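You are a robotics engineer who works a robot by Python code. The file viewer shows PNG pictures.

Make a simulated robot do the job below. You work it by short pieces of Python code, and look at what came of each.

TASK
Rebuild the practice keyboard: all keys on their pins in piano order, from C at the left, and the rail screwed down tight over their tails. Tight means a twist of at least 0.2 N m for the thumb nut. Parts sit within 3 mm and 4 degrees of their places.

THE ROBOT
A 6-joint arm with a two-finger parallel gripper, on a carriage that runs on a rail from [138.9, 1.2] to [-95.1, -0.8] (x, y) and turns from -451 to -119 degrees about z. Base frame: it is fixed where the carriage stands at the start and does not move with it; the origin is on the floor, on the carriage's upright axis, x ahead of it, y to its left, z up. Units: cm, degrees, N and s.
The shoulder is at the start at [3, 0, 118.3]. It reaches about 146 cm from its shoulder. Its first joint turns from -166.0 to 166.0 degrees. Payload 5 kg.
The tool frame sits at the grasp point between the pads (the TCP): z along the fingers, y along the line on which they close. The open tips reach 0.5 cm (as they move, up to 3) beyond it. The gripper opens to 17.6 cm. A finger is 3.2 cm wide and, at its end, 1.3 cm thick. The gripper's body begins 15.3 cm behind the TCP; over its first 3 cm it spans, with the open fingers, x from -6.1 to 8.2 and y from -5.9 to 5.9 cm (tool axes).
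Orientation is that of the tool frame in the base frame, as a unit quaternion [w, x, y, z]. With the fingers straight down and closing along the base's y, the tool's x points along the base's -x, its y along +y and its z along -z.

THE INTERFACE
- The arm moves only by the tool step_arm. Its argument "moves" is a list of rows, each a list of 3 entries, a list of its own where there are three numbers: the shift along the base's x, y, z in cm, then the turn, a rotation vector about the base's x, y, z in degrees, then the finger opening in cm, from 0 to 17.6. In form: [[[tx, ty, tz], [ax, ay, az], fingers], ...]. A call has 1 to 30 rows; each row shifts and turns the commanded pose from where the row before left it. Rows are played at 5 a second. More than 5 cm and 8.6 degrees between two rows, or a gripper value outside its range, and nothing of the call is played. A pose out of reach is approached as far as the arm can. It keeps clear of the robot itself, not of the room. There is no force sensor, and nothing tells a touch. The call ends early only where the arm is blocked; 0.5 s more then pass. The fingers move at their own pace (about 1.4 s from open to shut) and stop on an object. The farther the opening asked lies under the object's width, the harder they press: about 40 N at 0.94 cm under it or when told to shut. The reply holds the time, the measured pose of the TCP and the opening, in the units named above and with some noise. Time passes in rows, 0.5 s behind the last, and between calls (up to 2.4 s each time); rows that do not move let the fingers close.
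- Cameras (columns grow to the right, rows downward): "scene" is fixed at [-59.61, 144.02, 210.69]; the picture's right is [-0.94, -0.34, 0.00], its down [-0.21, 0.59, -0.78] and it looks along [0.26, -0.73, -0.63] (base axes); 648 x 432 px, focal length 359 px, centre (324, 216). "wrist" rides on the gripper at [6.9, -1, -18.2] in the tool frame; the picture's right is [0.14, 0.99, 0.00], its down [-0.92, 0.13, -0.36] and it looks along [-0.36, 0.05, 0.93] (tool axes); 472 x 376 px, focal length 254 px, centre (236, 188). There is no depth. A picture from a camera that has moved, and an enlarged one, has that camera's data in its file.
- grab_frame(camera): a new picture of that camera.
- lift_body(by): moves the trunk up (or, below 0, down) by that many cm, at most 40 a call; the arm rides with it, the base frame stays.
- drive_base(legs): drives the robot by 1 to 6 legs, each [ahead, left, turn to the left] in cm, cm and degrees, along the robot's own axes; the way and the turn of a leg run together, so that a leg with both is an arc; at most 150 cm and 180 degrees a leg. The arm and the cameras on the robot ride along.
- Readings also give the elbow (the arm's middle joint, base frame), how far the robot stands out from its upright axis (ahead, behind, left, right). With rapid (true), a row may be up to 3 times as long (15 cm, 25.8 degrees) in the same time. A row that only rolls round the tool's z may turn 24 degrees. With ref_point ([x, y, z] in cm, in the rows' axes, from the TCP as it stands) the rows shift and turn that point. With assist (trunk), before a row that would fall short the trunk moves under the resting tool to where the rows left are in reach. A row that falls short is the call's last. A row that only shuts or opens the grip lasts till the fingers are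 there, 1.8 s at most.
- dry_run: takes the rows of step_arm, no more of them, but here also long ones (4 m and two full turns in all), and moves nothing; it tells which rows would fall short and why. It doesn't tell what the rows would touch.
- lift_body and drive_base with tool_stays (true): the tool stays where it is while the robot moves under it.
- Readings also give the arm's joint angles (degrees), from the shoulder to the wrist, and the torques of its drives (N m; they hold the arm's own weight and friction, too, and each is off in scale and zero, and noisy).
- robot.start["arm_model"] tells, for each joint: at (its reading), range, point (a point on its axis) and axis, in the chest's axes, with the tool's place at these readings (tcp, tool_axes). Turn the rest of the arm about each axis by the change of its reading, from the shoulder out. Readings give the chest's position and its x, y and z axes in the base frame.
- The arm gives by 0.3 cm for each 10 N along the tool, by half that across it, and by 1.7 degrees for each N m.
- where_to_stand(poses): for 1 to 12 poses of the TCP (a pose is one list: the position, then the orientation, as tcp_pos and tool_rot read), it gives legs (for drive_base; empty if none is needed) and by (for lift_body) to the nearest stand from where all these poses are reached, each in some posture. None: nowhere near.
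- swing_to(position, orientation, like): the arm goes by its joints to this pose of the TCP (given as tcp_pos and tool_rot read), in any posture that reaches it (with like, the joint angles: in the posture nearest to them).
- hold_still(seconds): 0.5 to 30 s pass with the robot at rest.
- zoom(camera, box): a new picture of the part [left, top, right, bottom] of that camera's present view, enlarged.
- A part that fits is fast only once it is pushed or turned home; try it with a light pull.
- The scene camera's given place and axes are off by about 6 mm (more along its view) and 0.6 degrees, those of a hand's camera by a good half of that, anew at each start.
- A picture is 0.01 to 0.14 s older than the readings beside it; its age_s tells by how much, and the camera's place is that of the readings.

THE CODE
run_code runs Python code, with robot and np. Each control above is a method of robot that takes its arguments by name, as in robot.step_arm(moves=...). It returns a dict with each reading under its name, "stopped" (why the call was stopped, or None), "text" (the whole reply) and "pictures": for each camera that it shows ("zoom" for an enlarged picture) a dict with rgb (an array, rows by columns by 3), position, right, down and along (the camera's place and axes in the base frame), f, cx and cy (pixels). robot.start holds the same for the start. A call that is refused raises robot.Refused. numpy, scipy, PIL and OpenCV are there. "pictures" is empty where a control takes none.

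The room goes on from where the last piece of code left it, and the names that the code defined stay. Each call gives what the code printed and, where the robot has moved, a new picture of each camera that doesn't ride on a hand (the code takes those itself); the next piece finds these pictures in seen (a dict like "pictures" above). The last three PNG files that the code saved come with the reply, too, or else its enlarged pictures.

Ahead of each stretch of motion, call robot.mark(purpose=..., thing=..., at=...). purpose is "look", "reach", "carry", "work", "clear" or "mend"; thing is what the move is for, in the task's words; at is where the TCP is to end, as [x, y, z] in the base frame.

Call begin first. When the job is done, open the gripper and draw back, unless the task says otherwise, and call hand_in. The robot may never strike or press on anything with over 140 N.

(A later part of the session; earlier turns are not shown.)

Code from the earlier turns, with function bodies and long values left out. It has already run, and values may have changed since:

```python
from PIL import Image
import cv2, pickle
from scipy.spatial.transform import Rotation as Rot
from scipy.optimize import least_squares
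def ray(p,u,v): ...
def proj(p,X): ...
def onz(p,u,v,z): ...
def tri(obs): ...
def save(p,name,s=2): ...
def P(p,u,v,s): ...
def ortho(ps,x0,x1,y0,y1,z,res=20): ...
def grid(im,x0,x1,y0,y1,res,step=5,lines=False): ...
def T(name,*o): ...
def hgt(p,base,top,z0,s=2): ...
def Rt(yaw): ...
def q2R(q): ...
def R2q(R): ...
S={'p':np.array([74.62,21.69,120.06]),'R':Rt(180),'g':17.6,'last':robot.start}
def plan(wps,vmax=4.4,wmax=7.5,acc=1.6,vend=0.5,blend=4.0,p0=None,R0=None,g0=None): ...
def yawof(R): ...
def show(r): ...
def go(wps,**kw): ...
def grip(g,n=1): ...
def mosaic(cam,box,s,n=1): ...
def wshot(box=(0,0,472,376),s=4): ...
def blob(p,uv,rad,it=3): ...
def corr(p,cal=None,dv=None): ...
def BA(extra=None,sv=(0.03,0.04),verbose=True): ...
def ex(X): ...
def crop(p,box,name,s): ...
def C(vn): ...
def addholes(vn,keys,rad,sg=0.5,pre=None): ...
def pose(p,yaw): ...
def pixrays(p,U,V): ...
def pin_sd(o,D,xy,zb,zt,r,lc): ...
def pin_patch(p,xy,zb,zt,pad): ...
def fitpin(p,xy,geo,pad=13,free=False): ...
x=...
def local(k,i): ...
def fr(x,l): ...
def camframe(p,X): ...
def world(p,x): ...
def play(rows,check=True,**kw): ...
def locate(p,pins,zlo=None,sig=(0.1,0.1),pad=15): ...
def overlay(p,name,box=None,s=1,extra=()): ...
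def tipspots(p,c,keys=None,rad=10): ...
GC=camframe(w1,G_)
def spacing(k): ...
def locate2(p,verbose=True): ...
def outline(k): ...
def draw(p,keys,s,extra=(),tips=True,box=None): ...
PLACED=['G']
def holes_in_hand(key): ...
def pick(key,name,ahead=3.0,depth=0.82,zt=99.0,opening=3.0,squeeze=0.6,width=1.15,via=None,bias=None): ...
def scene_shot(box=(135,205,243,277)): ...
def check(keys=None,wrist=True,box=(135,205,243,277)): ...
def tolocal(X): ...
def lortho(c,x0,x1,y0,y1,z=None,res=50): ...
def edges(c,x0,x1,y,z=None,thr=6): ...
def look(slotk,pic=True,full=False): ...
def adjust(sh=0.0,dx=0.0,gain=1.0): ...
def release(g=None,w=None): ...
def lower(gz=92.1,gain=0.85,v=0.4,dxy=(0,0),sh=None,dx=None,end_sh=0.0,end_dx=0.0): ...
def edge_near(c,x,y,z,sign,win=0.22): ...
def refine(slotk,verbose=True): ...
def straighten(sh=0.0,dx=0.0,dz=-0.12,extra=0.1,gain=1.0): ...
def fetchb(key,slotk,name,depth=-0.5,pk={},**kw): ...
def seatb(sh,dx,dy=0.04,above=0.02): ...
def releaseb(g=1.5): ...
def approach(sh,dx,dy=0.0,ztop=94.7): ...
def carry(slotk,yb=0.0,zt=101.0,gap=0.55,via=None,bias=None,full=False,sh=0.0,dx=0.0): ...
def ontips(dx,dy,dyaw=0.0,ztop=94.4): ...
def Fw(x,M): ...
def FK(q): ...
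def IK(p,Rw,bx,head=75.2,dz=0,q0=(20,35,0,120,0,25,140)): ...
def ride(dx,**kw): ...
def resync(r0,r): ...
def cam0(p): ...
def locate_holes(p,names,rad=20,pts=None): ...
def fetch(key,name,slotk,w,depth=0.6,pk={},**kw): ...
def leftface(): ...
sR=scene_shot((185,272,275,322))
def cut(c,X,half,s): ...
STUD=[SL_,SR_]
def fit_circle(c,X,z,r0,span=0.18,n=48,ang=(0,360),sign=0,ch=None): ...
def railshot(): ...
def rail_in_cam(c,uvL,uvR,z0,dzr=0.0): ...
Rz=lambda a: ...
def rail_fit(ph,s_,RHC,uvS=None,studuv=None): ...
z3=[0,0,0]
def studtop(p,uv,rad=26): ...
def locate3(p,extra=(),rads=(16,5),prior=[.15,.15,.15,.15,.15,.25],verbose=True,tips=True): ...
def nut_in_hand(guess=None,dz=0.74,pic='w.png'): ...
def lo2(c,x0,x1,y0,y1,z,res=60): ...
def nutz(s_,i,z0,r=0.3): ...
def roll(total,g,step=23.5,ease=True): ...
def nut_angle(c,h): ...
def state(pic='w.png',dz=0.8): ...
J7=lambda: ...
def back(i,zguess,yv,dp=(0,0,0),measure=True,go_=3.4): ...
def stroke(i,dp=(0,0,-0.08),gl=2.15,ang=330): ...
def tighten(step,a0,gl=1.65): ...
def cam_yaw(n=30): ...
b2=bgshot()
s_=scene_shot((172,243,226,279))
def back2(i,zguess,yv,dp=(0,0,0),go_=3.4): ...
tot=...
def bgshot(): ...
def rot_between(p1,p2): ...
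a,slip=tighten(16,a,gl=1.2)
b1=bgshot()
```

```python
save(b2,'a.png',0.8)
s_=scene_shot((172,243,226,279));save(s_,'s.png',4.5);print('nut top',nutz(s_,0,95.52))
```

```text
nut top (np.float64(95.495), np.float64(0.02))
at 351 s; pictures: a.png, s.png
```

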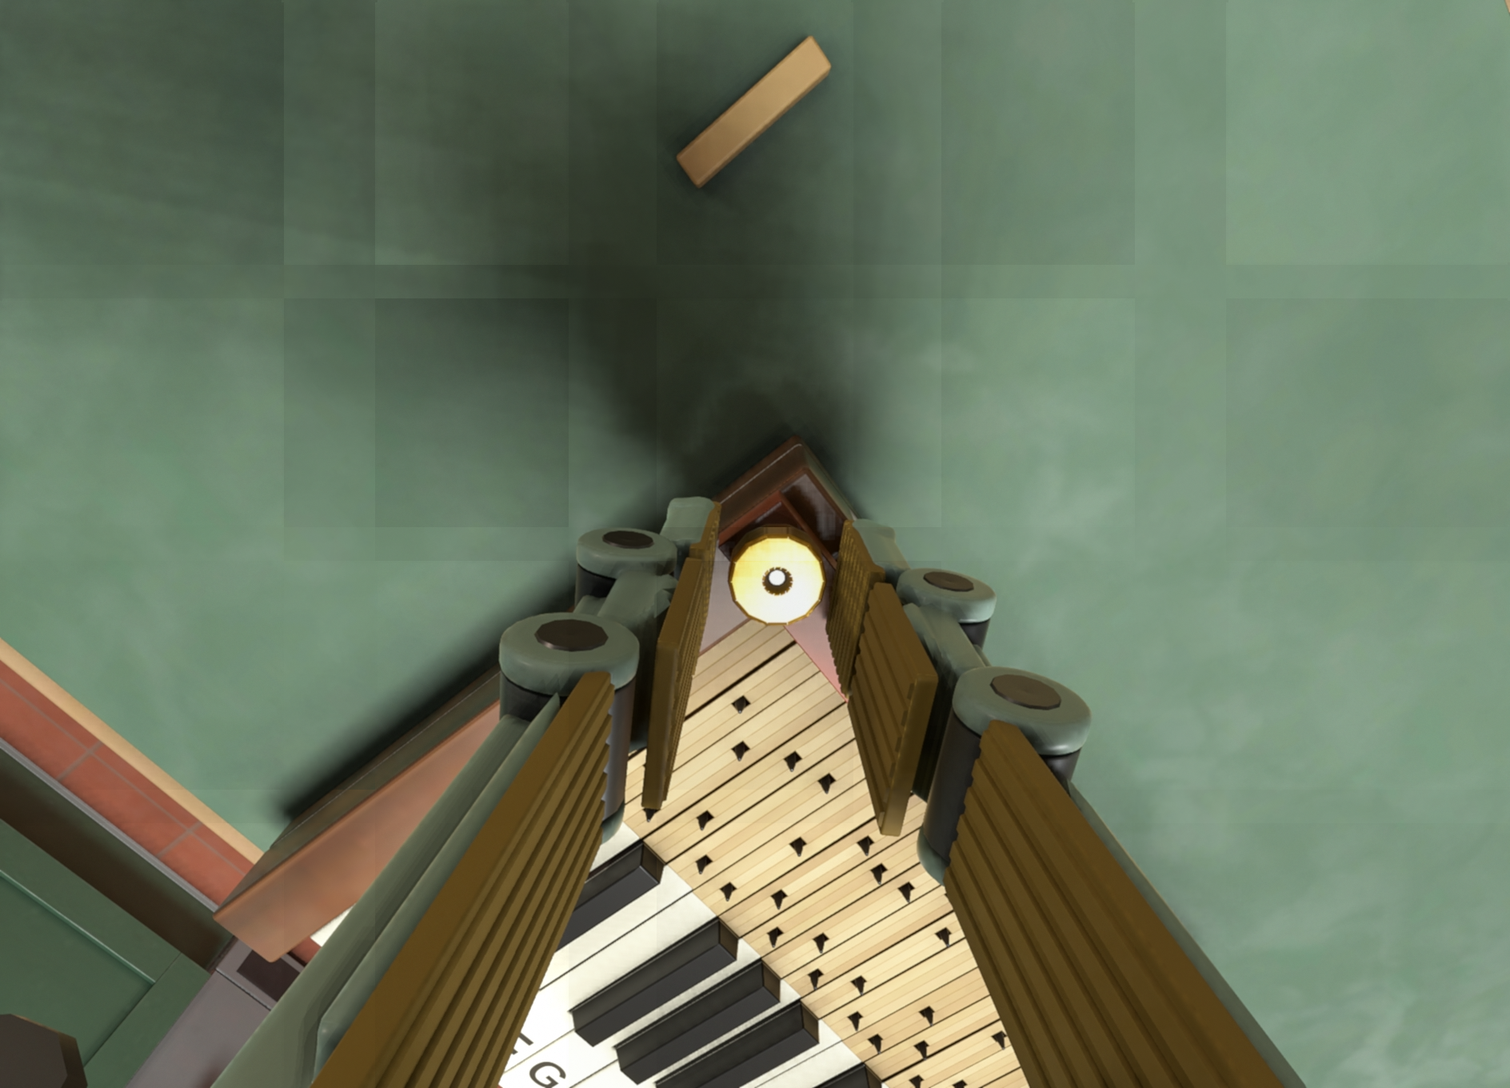

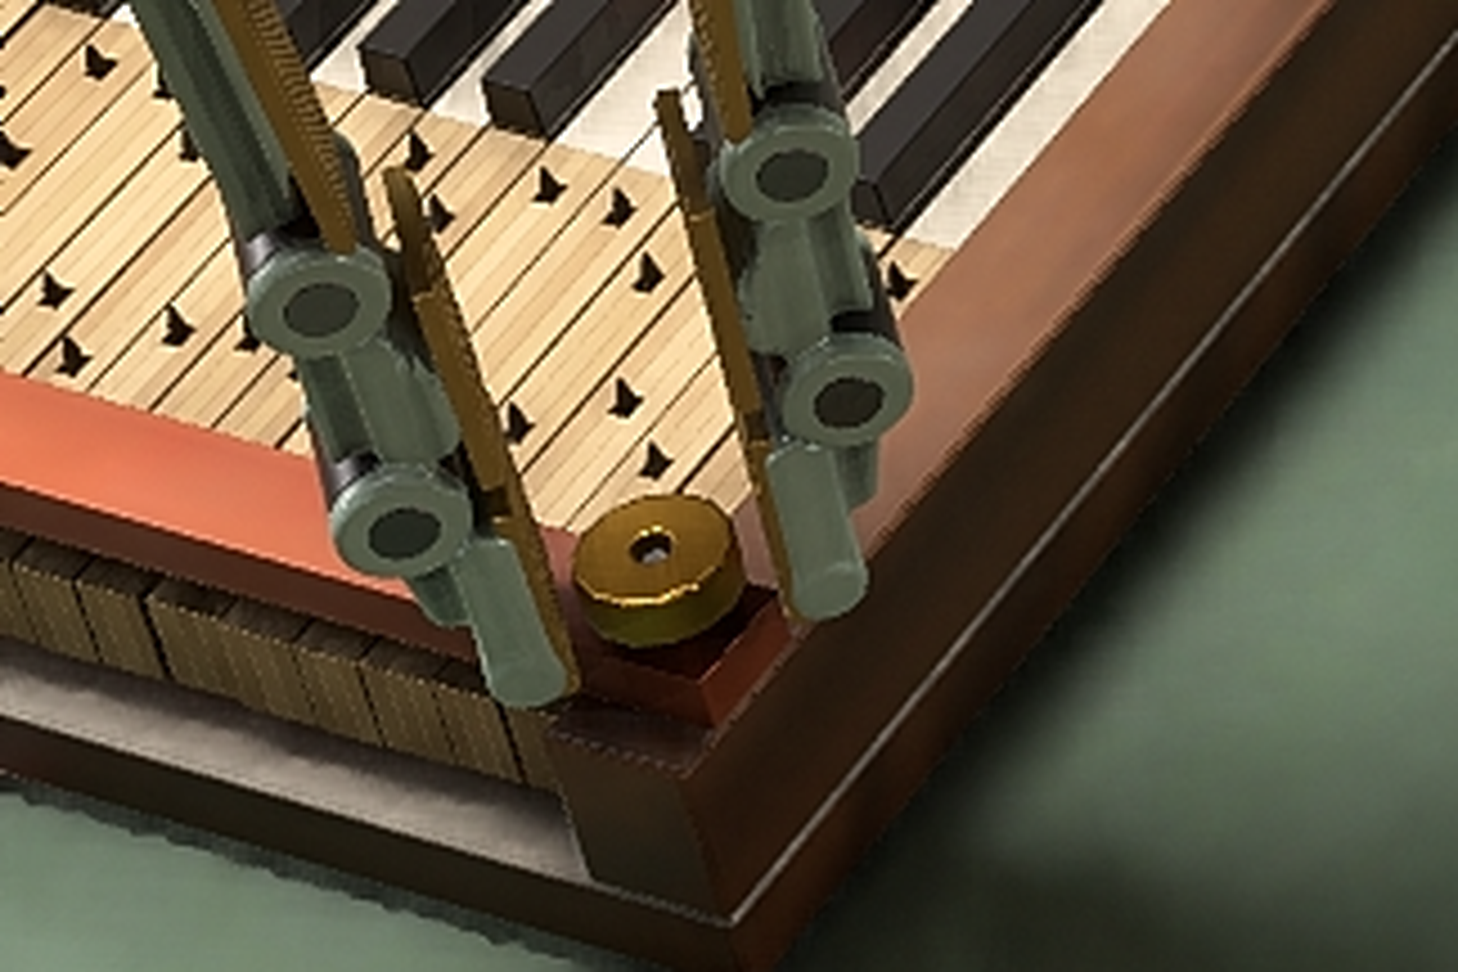

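```python
def rot_between(p1,p2):
    c1=corr(p1,None,cam0(p1));g=world(c1,GC)
    g1=cv2.cvtColor(p1['rgb'],cv2.COLOR_RGB2GRAY);g2=cv2.cvtColor(p2['rgb'],cv2.COLOR_RGB2GRAY)
    hp=lambda a:np.clip(128+3*(a.astype(np.float32)-cv2.GaussianBlur(a.astype(np.float32),(0,0),6)),0,255).astype(np.uint8)
    g1,g2=hp(g1),hp(g2);mask=np.zeros(g1.shape,np.uint8)
    cv2.fillPoly(mask,[(np.array([(738,680),(815,680),(845,835),(895,880),(950,1060),(560,1060),(640,860),(695,820)])/0.8).astype(int)],255)
    mask[:int(450/0.8)]=255
    pts=cv2.goodFeaturesToTrack(g1,500,0.03,10,mask=mask)
    zs=np.where(pts[:,0,1]<560,88.25,92.04);X=np.array([onz(c1,u+.5,v+.5,z) for (u,v),z in zip(pts[:,0],zs)]);l=tolocal(X)
    m=((l[:,0]>0)&(l[:,0]<23.5)&(l[:,1]<7.3)&(l[:,1]>-13.5))|((np.abs(X[:,0]-20.6)<0.8)&(np.abs(X[:,1]-66)<3))
    pts=pts[m];X=X[m];q,st,_=cv2.calcOpticalFlowPyrLK(g1,g2,pts,None,winSize=(21,21),maxLevel=2)
    ok=st[:,0]>0;X=X[ok];uv=q[ok,0]+.5
    def f(x):
        c=dict(c1);Rm=Rot.from_rotvec(np.radians(x[3:])).as_matrix();c['position']=g+Rm@(c1['position']-g)+x[:3]
        for n in('right','down','along'): c[n]=Rm@c1[n]
        return np.r_[((proj(c,X)-uv)/0.3).ravel(),x/[.3,.3,.3,.5,.5,3]]
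    s=least_squares(f,np.zeros(6),loss='soft_l1');cov=np.linalg.inv(s.jac.T@s.jac)
    print(len(X),'points; hand moved',s.x.round(3),'sd yaw %.3f'%np.sqrt(cov[5,5]),'res %.2f'%(np.median(np.abs(s.fun))*0.3));return s.x
x=rot_between(b1,b2)
```

```text
126 points; hand moved [-0.036 -0.038 -0.064  0.304  0.468  0.024] sd yaw 0.008 res 0.05
at 351 s; pictures: none, as the robot has not moved
```

```python
r0=grip(1.2);t0=[r0['joint torques'][6]]
b0=bgshot();a0=state(None)
r=play([[z3,[0,0,-0.42],1.2]]*6);t1=[r['joint torques'][6]]
b1=bgshot();x=rot_between(b0,b1);a1=state(None)
print('give %.2f deg -> %.2f N m'%(2.52+x[5],(2.52+x[5])/1.7),'slip',round(a1-a0,1),'j7 torque',t0,t1)
```

```text
t 351.4 tcp [30.02, 59.56, 96.95] yaw 135.08 zax [0.6  0.25] g 2.62 | cmd [30.16 59.46 97.09] 134.90 | J [20.0, 25.6, 0.0, 108.9, -0.4, 45.1, 100.6] T [-0.33, -49.03, 1.59, -18.27, -0.47, 0.25, -0.24] stop None
hole [30.308 59.537 95.461] r 0.385 outer [30.293 59.525 95.461] r 1.181 in tool axes [-0.087  0.022 -0.799]
  flats (np.float64(21.2), np.float64(0.44), np.float64(1.97))
t 353.3 tcp [30.02, 59.57, 96.96] yaw 132.61 zax [0.3  0.12] g 2.62 | cmd [30.16 59.46 97.09] 132.38 | J [20.0, 25.6, 0.0, 108.8, -0.4, 45.3, 103.1] T [1.28, -50.19, -0.56, -21.38, -0.54, -0.81, -0.05] stop None
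117 points; hand moved [-0.074 -0.049  0.022 -0.676  0.198  0.723] sd yaw 0.064 res 7.34
hole [30.295 59.522 95.452] r 0.387 outer [30.225 59.516 95.452] r 1.218 in tool axes [-0.087  0.013 -0.8  ]
  flats (np.float64(23.5), np.float64(0.46), np.float64(1.87))
give 3.24 deg -> 1.91 N m slip 2.3 j7 torque [-0.24] [-0.05]
at 353 s; pictures: scene, 1724_zoom.png, 1725_zoom.png, 1726_zoom.png
```

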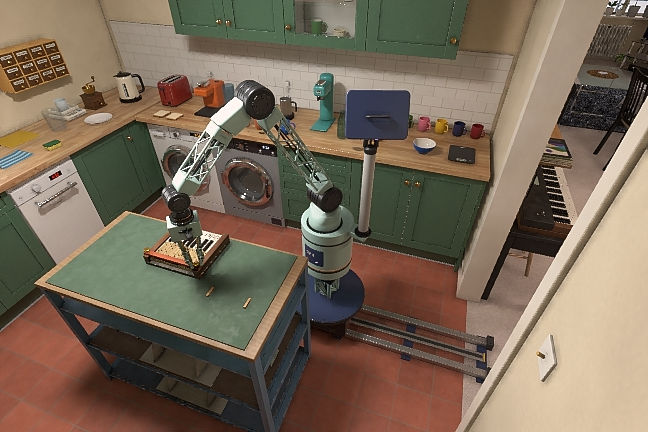

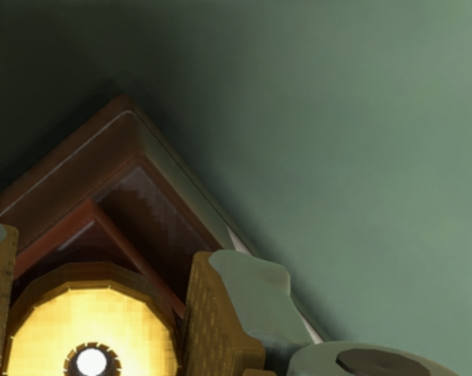

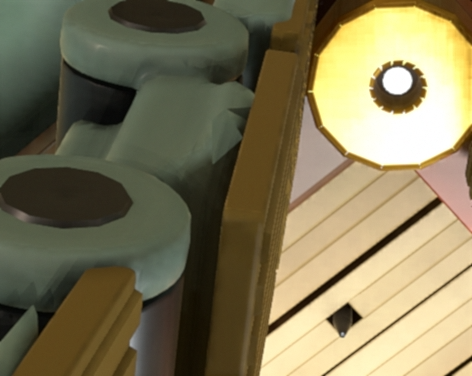

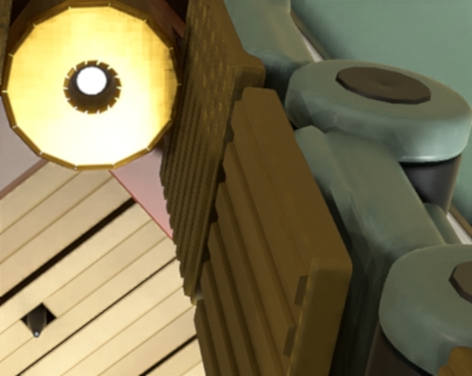

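```python
def rot2(p1,p2,dyaw):
    """hand motion between two wrist pictures, starting from the commanded turn"""
    c1=corr(p1,None,cam0(p1));g=world(c1,GC)
    def cam(x):
        c=dict(c1);Rm=Rot.from_rotvec(np.radians(x[3:])).as_matrix();c['position']=g+Rm@(c1['position']-g)+x[:3]
        for n in('right','down','along'): c[n]=Rm@c1[n]
        return c
    hp=lambda a:np.clip(128+3*(a.astype(np.float32)-cv2.GaussianBlur(a.astype(np.float32),(0,0),6)),0,255).astype(np.uint8)
    g1=hp(cv2.cvtColor(p1['rgb'],cv2.COLOR_RGB2GRAY));g2=hp(cv2.cvtColor(p2['rgb'],cv2.COLOR_RGB2GRAY));mask=np.zeros(g1.shape,np.uint8)
    cv2.fillPoly(mask,[(np.array([(738,680),(815,680),(845,835),(895,880),(950,1060),(560,1060),(640,860),(695,820)])/0.8).astype(int)],255)
    m2=mask.copy();m2[:560]=255
    pts=cv2.goodFeaturesToTrack(g1,500,0.03,10,mask=m2)[:,0]
    X=np.array([onz(c1,u+.5,v+.5,88.25 if v<560 else 92.04) for u,v in pts]);l=tolocal(X)
    m=((l[:,0]>0)&(l[:,0]<23.5)&(l[:,1]<7.3)&(l[:,1]>-13.5))|((np.abs(X[:,0]-20.6)<0.8)&(np.abs(X[:,1]-66)<3))
    x=np.r_[0,0,0,0,0,dyaw];q0=proj(cam(x),X)-.5
    m&=np.array([0<=int(v)<m2.shape[0] and 0<=int(u)<m2.shape[1] and m2[int(v),int(u)]>0 for u,v in q0])
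    pts,X,q0=pts[m],X[m],q0[m].astype(np.float32)
    q,st,_=cv2.calcOpticalFlowPyrLK(g1,g2,pts[:,None].copy(),q0[:,None].copy(),winSize=(21,21),maxLevel=1,flags=cv2.OPTFLOW_USE_INITIAL_FLOW)
    ok=st[:,0]>0;X=X[ok];uv=q[ok,0]+.5;x0=x.copy()
    s=least_squares(lambda x:np.r_[((proj(cam(x),X)-uv)/0.4).ravel(),(x-x0)/[.3,.3,.3,.5,.5,3]],x,loss='cauchy')
    return s.x,len(X),np.median(np.abs(s.fun))*0.4
def fing(p,ref):
    """change of the finger gap (cm) from the knuckles' places in the picture"""
    out=[]
    for (u,v) in((727,672),(1178,726)):
        a=ref['rgb'][v-25:v+25,u-35:u+35].astype(np.float32).mean(2);b_=p['rgb'][v-25:v+25,u-35:u+35].astype(np.float32).mean(2)
        sh,_=cv2.phaseCorrelate(a,b_,cv2.createHanningWindow(a.shape[::-1],cv2.CV_32F));out.append(sh[0])
    return (out[1]-out[0])*17.5/1017
x,n,res=rot2(b0,b1,-2.52);print(x.round(3),n,round(res,2));give=2.52+x[5];print('give %.2f'%give)
prev=b1;LOG=[]
for k in range(6):
    r=play([[z3,[0,0,-v],1.2] for v in(1.6,1.6,1.0,0.5,0.3)]);b=bgshot();x,n,res=rot2(prev,b,-5.0);give+=5+x[5];prev=b
    a=state(None);lag=(yawof(q2R(r['tool_rot']))-yawof(S['R'])+180)%360-180
    print('== give %.2f (n %d res %.2f) lag %.2f torque %.2f flats %.1f gap %.3f'%(give,n,res,lag,r['joint torques'][6],a,fing(b,b0)))
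    if give>0.6 and lag>0.6: break
save(b,'a.png',0.6)
```

```text
[-6.000e-03  6.000e-03  1.000e-03 -9.600e-02  4.600e-02 -2.385e+00] 102 0.16
give 0.14
t 354.6 tcp [30.02, 59.59, 96.97] yaw 127.28 zax [ 0.31 -0.15] g 2.56 | cmd [30.16 59.46 97.09] 127.38 | J [20.0, 25.7, 0.0, 108.6, -0.5, 45.7, 108.2] T [1.23, -52.72, 0.2, -23.31, -0.68, -0.5, -0.46] stop None
hole [30.28  59.524 95.495] r 0.391 outer [30.264 59.543 95.495] r 1.266 in tool axes [-0.089  0.013 -0.799]
  flats (np.float64(2.8), np.float64(0.55), np.float64(2.08))
== give 0.08 (n 105 res 0.27) lag -0.10 torque -0.46 flats 2.8 gap 0.014
t 355.7 tcp [30.02, 59.58, 96.99] yaw 122.77 zax [0.67 0.03] g 2.56 | cmd [30.16 59.46 97.09] 122.38 | J [20.0, 25.6, 0.0, 108.7, -0.5, 45.4, 113.0] T [2.43, -52.16, 1.21, -19.95, 0.17, -0.54, -0.53] stop None
hole [30.298 59.505 95.481] r 0.390 outer [30.314 59.463 95.481] r 1.203 in tool axes [-0.087  0.011 -0.799]
  flats (np.float64(7.1), np.float64(0.54), np.float64(2.11))
== give 0.40 (n 88 res 0.26) lag 0.39 torque -0.53 flats 7.1 gap 0.002
t 356.8 tcp [30.02, 59.59, 97.0] yaw 118.15 zax [0.16 0.04] g 2.59 | cmd [30.16 59.46 97.09] 117.38 | J [20.1, 25.7, 0.0, 108.7, -0.1, 45.4, 117.3] T [-0.1, -51.2, 1.08, -21.97, -0.74, -0.33, 0.2] stop None
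hole [30.288 59.537 95.523] r 0.392 outer [30.353 59.572 95.523] r 1.238 in tool axes [-0.097  0.007 -0.8  ]
  flats (np.float64(11.3), np.float64(0.49), np.float64(2.03))
== give 0.72 (n 103 res 0.34) lag 0.77 torque 0.20 flats 11.3 gap -0.000
at 357 s; pictures: scene, a.png
```

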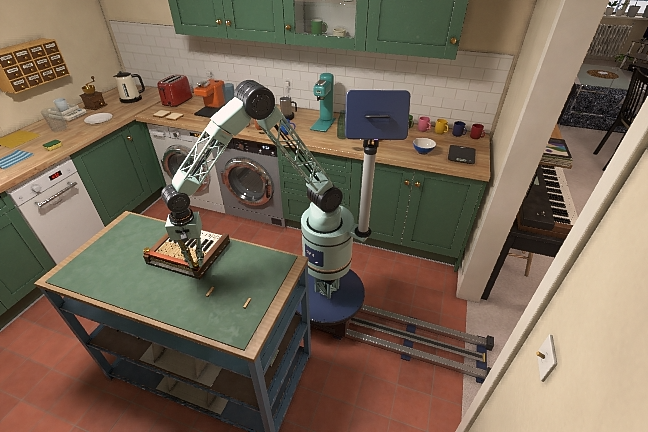

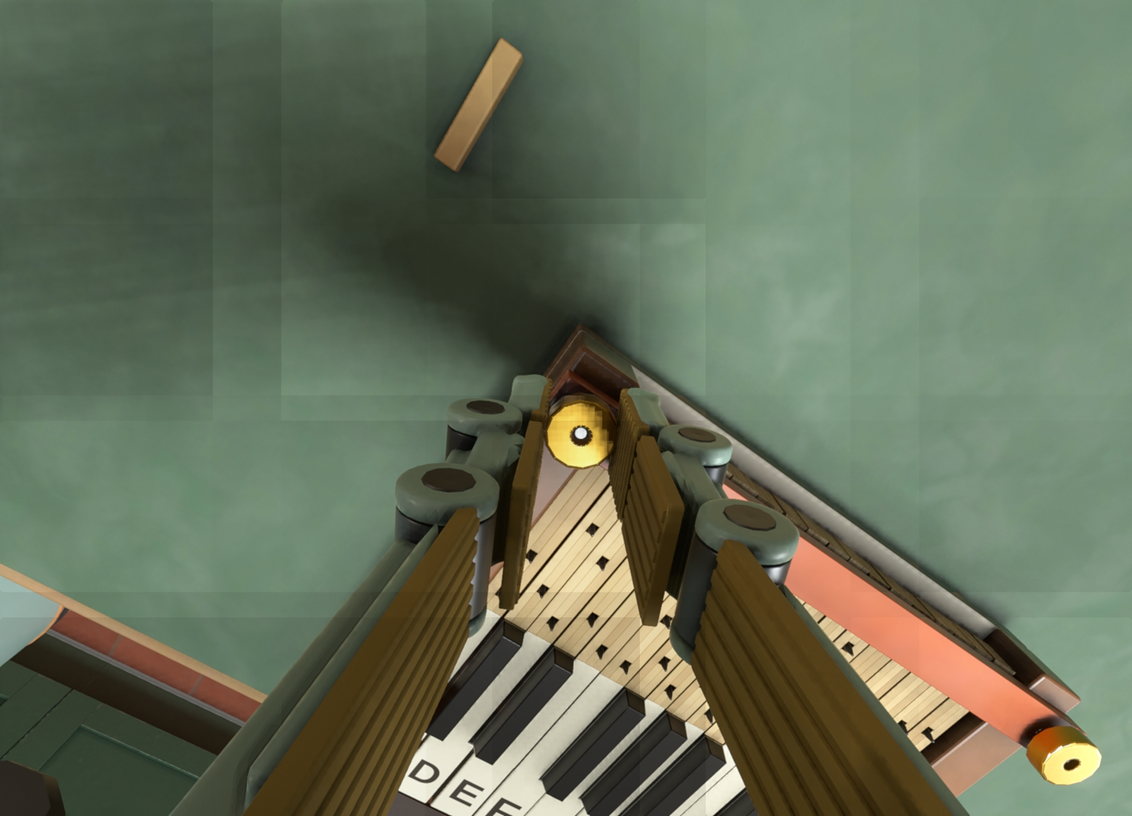

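```python
robot.mark(purpose='clear',thing='second thumb nut',at=[30.2,52.0,114.0])
r=grip(3.3);b2=bgshot();x,n,res=rot2(b,b2,-0.5);print('spring-back',x.round(3),n,round(res,2),'-> %.2f N m'%(-x[5]/1.7))
go([([*S['p'][:2],102.0],None,4.0),([36.0,46.0,116.0],92,6.0)],blend=4)
pf=wshot((0,0,472,376),4);sf=scene_shot((128,212,245,287));save(sf,'s.png',2.3);save(pf,'w.png',0.85)
```

```text
t 358.2 tcp [30.02, 59.59, 96.98] yaw 117.32 zax [ 0.39 -0.24] g 3.31 | cmd [30.16 59.46 97.09] 117.38 | J [20.0, 25.8, 0.0, 108.5, -0.4, 45.7, 118.2] T [0.32, -47.8, 1.17, -20.38, -0.59, -0.49, -0.27] stop None
spring-back [ 0.003 -0.014 -0.022 -0.228 -0.069 -0.652] 115 0.1 -> 0.38 N m
t 360.8 tcp [35.81, 46.03, 116.02] yaw 91.94 zax [ 0.65 -0.31] g 5.97 | cmd [ 36.  46. 116.] 92.00 | J [31.3, 12.3, 0.0, 103.7, -0.8, 63.7, 132.5] T [0.91, -35.81, 0.68, -24.38, -0.55, -0.48, -0.07] stop None
at 361 s; pictures: scene, s.png, w.png
```

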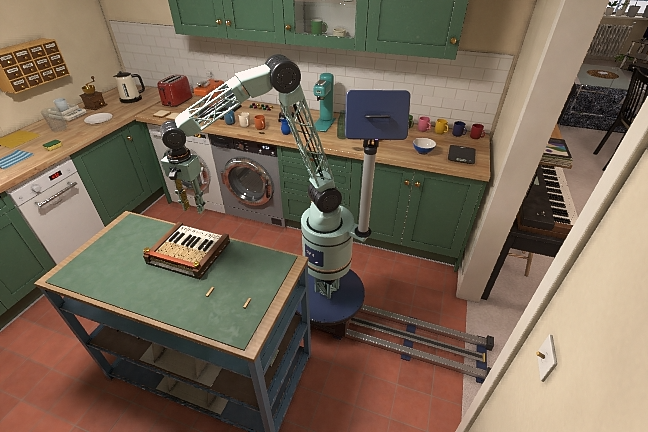

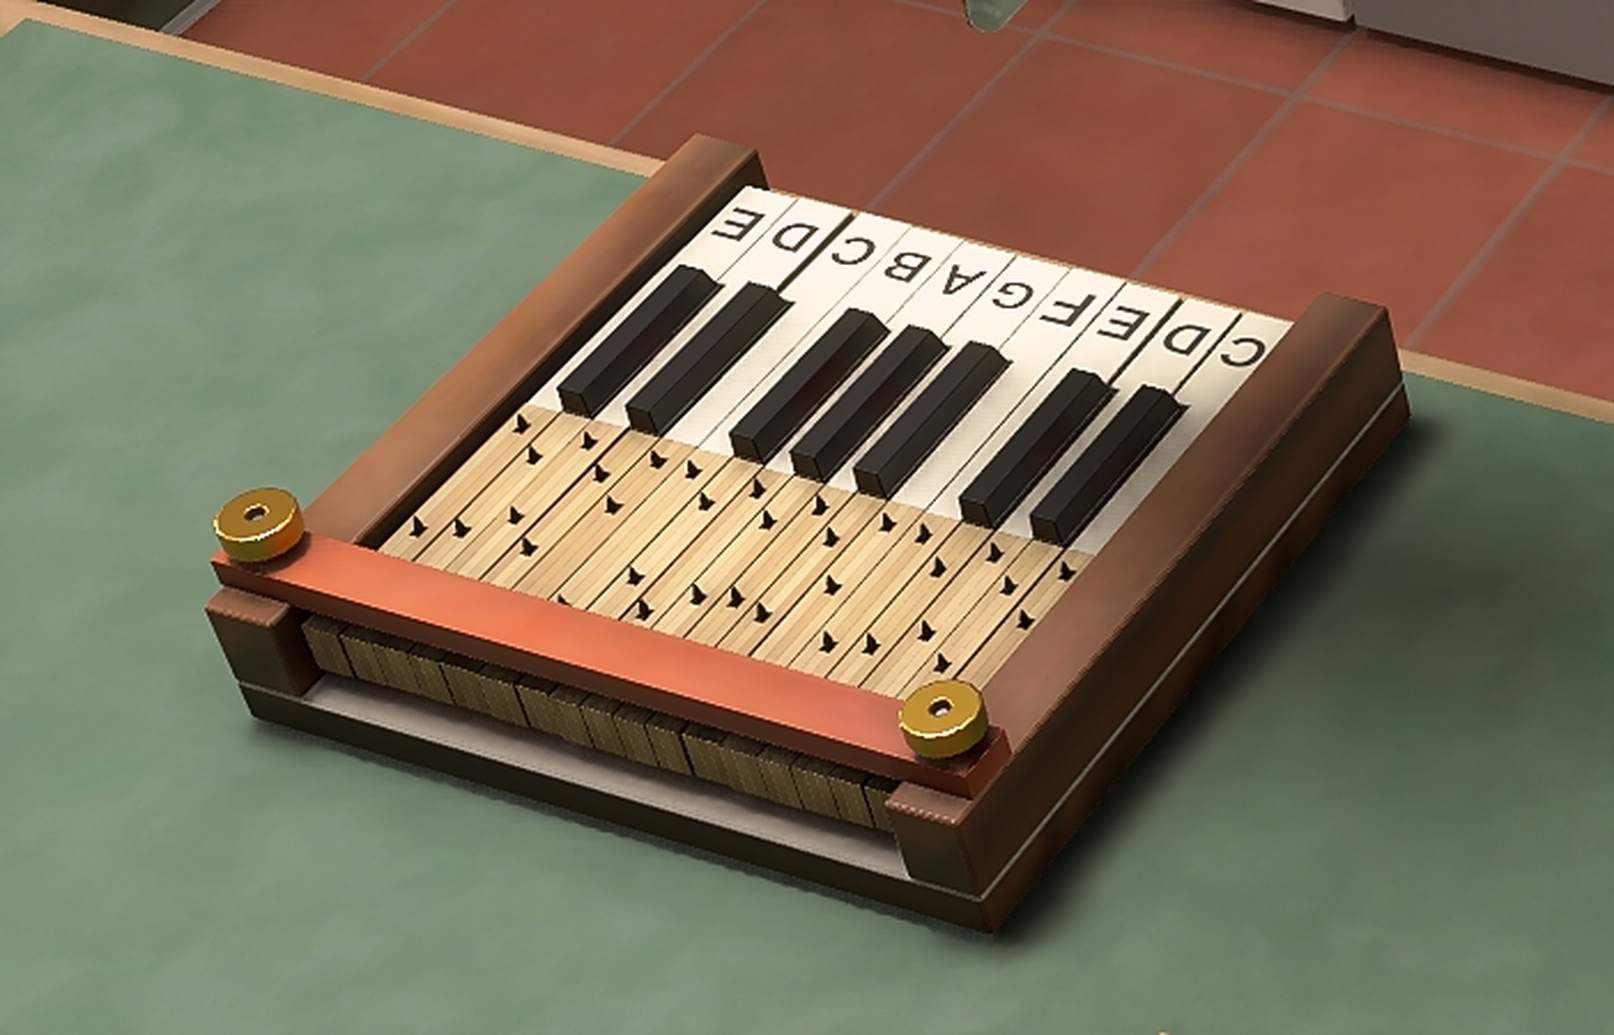

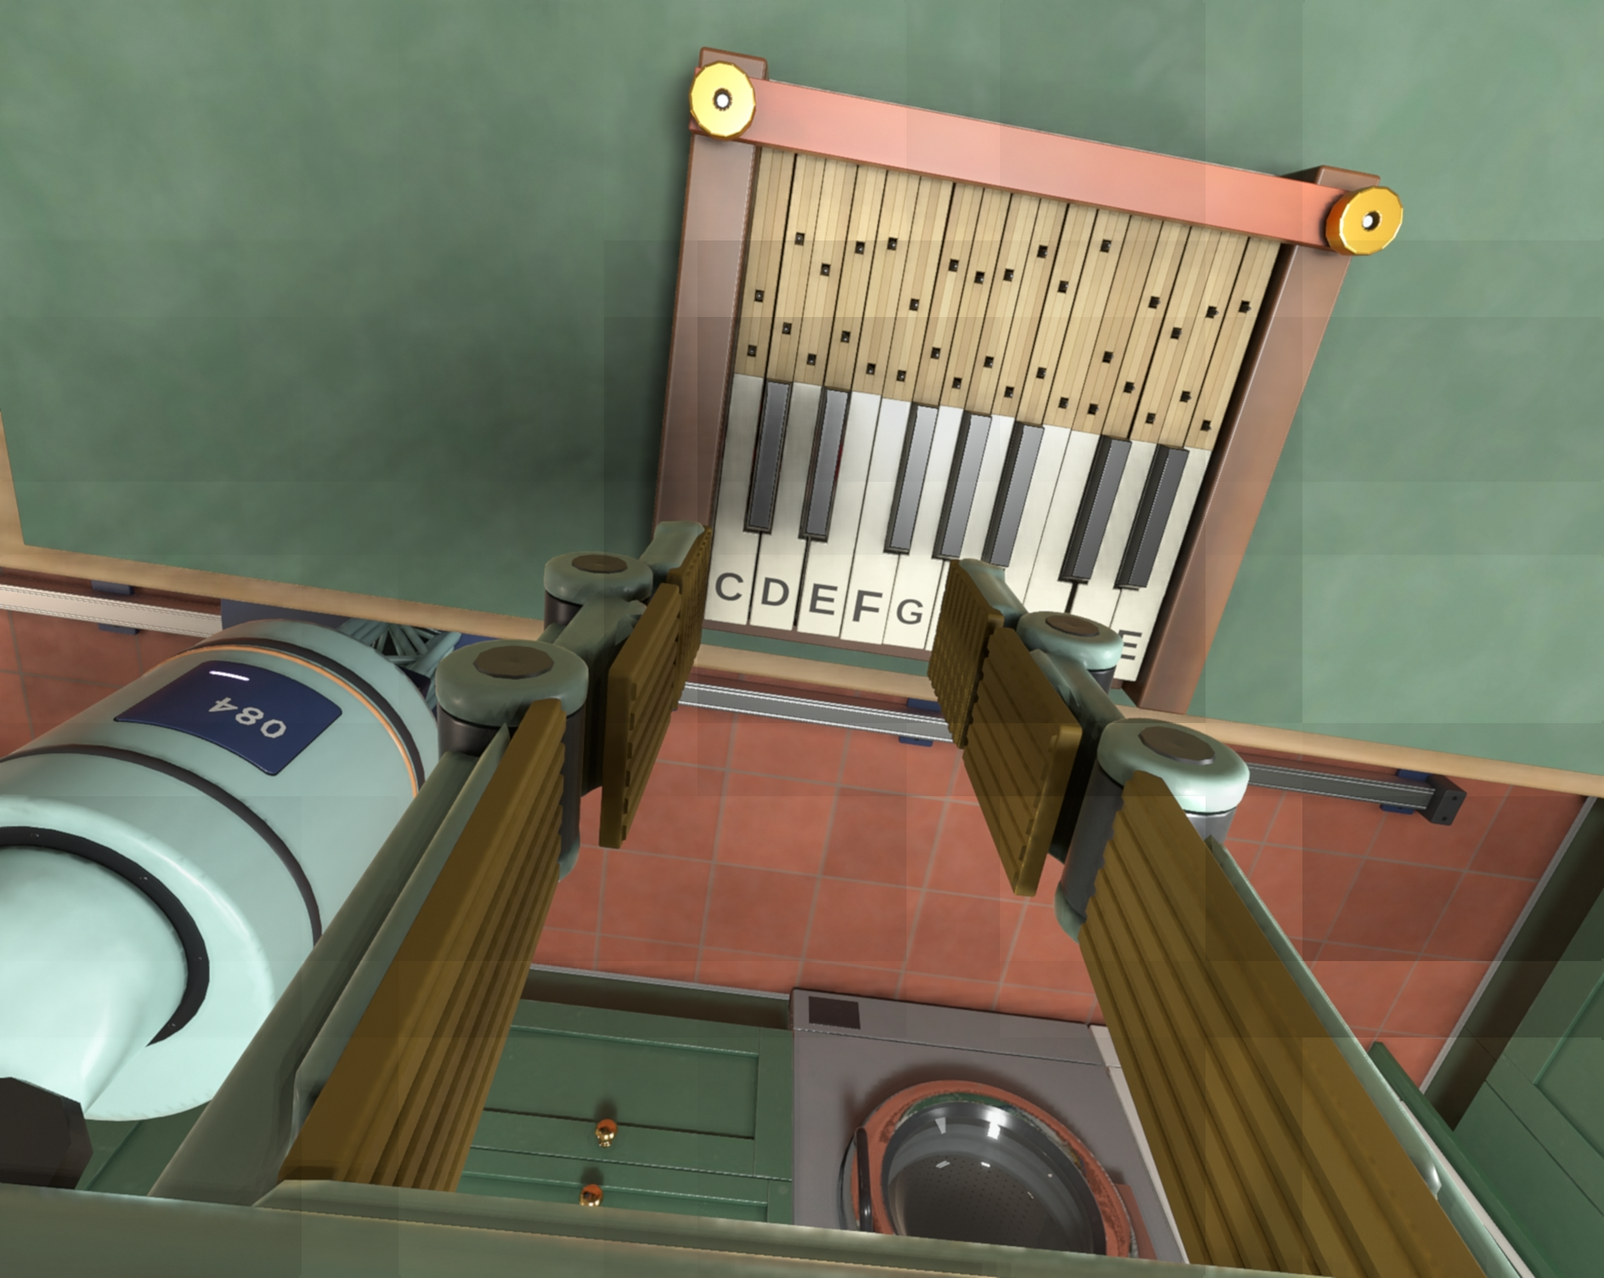

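```python
cF=locate3(pf,rads=(12,5),prior=[.2,.2,.2,.25,.25,.3])
im=lortho(cF,-4,27.5,-15,12,92.04,50)
for k in PLACED:
    for l in tolocal(outline(k)): cv2.circle(im,(int((l[0]+4)*50),int((12-l[1])*50)),2,(255,0,255),-1)
Image.fromarray(im).save('a.png')
print(len(PLACED),sorted(PLACED))
for i in(0,1):
    o=fit_circle(sf,STUD[i],95.5,1.22,span=0.15,sign=0,ch=(1,-1,0),ang=(0,360));print('nut',i,nutz(sf,i,95.5),o[0].round(2),fit_circle(cF,STUD[i],95.5,1.25,span=0.15,ch=(1,0,-1))[0].round(2),STUD[i].round(2))
ro=lortho(cF,-4,27.5,7,11.5,93.99,50).astype(float)
for x in(3,12,20):
    col=ro[:,(x+4)*50-10:(x+4)*50+10].mean(1);red=(col[:,0]-col[:,1])>45;ii=np.where(red)[0];print('rail at x',x,'y from %.2f to %.2f (place: 8.09 to 10.29)'%(11.5-(ii.max()+1)/50,11.5-ii.min()/50))
s2=scene_shot((185,272,275,322));Image.fromarray(np.hstack([sR['rgb'],s2['rgb']])).resize((1620,450)).save('b.png')
```

```text
locate3: tips [0.6 0.4 0.4 0.3 0.3 0.3 0.2 0.1 0.3 0.4 0.3 0.4 0.4 0.6 0.9 0.9 1.2 3.7
 1.6 1.9 3.5 1.6 2.3 2.1 1. ] extra [] dv [ 0.26   0.    -0.114  0.124  0.638  0.064]
17 ['A', 'A#', 'B', 'C#1', 'C#2', 'C1', 'C2', 'D#1', 'D#2', 'D1', 'D2', 'E1', 'E2', 'F', 'F#', 'G', 'G#']
nut 0 (np.float64(95.465), np.float64(0.02)) [30.35 59.46 95.5 ] [30.28 59.54 95.5 ] [30.29 59.53 95.23]
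nut 1 (np.float64(95.495), np.float64(0.18)) [56.8  59.74 95.5 ] [56.79 59.7  95.5 ] [56.88 59.73 95.21]
rail at x 3 y from 8.16 to 10.38 (place: 8.09 to 10.29)
rail at x 12 y from 8.16 to 10.36 (place: 8.09 to 10.29)
rail at x 20 y from 8.16 to 10.36 (place: 8.09 to 10.29)
at 361 s; pictures: a.png, b.png
```

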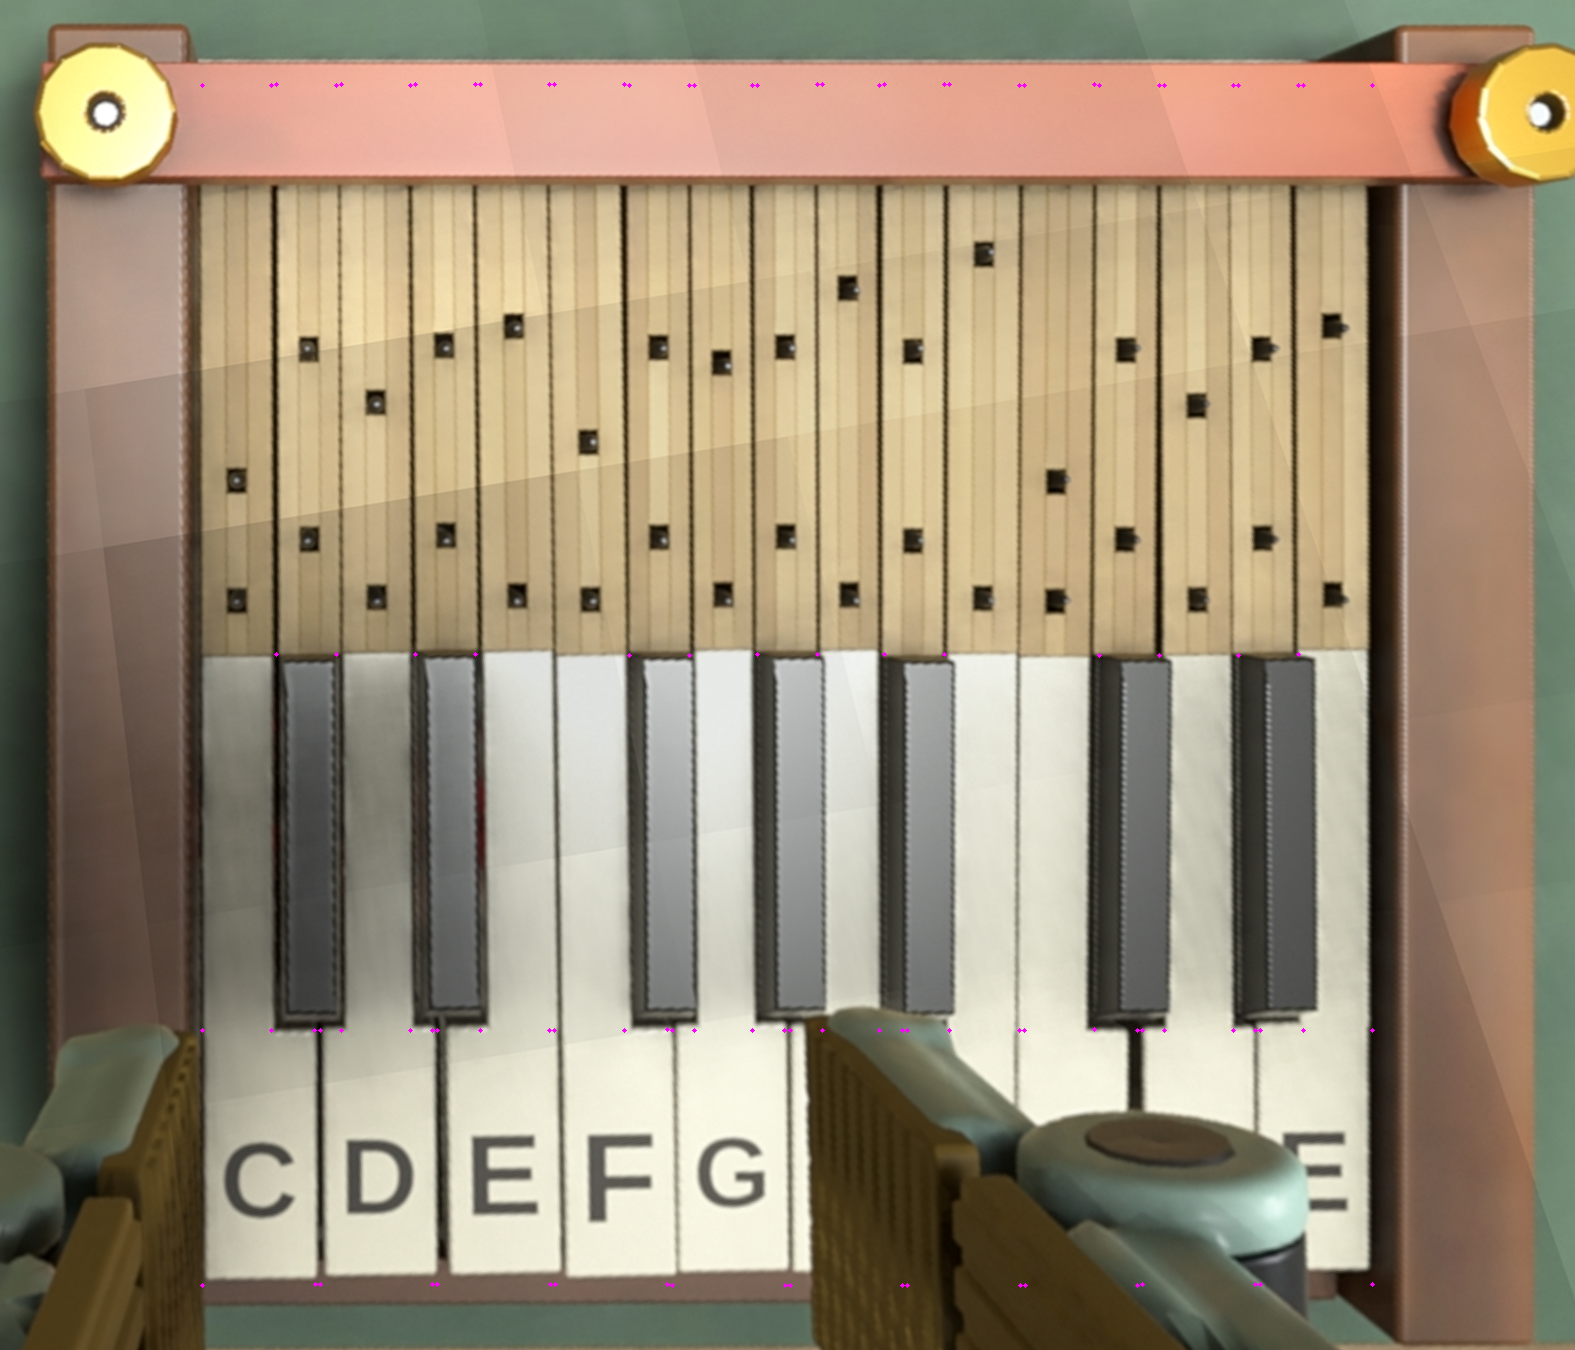

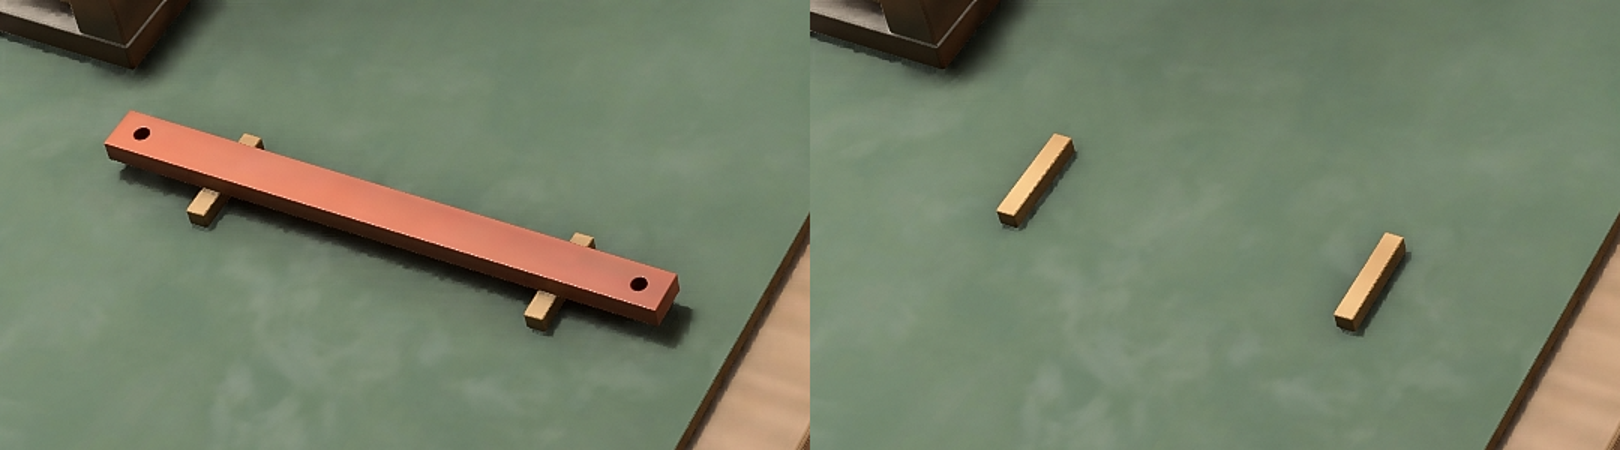

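Request:
hand_in()

```text
Handed in.
```

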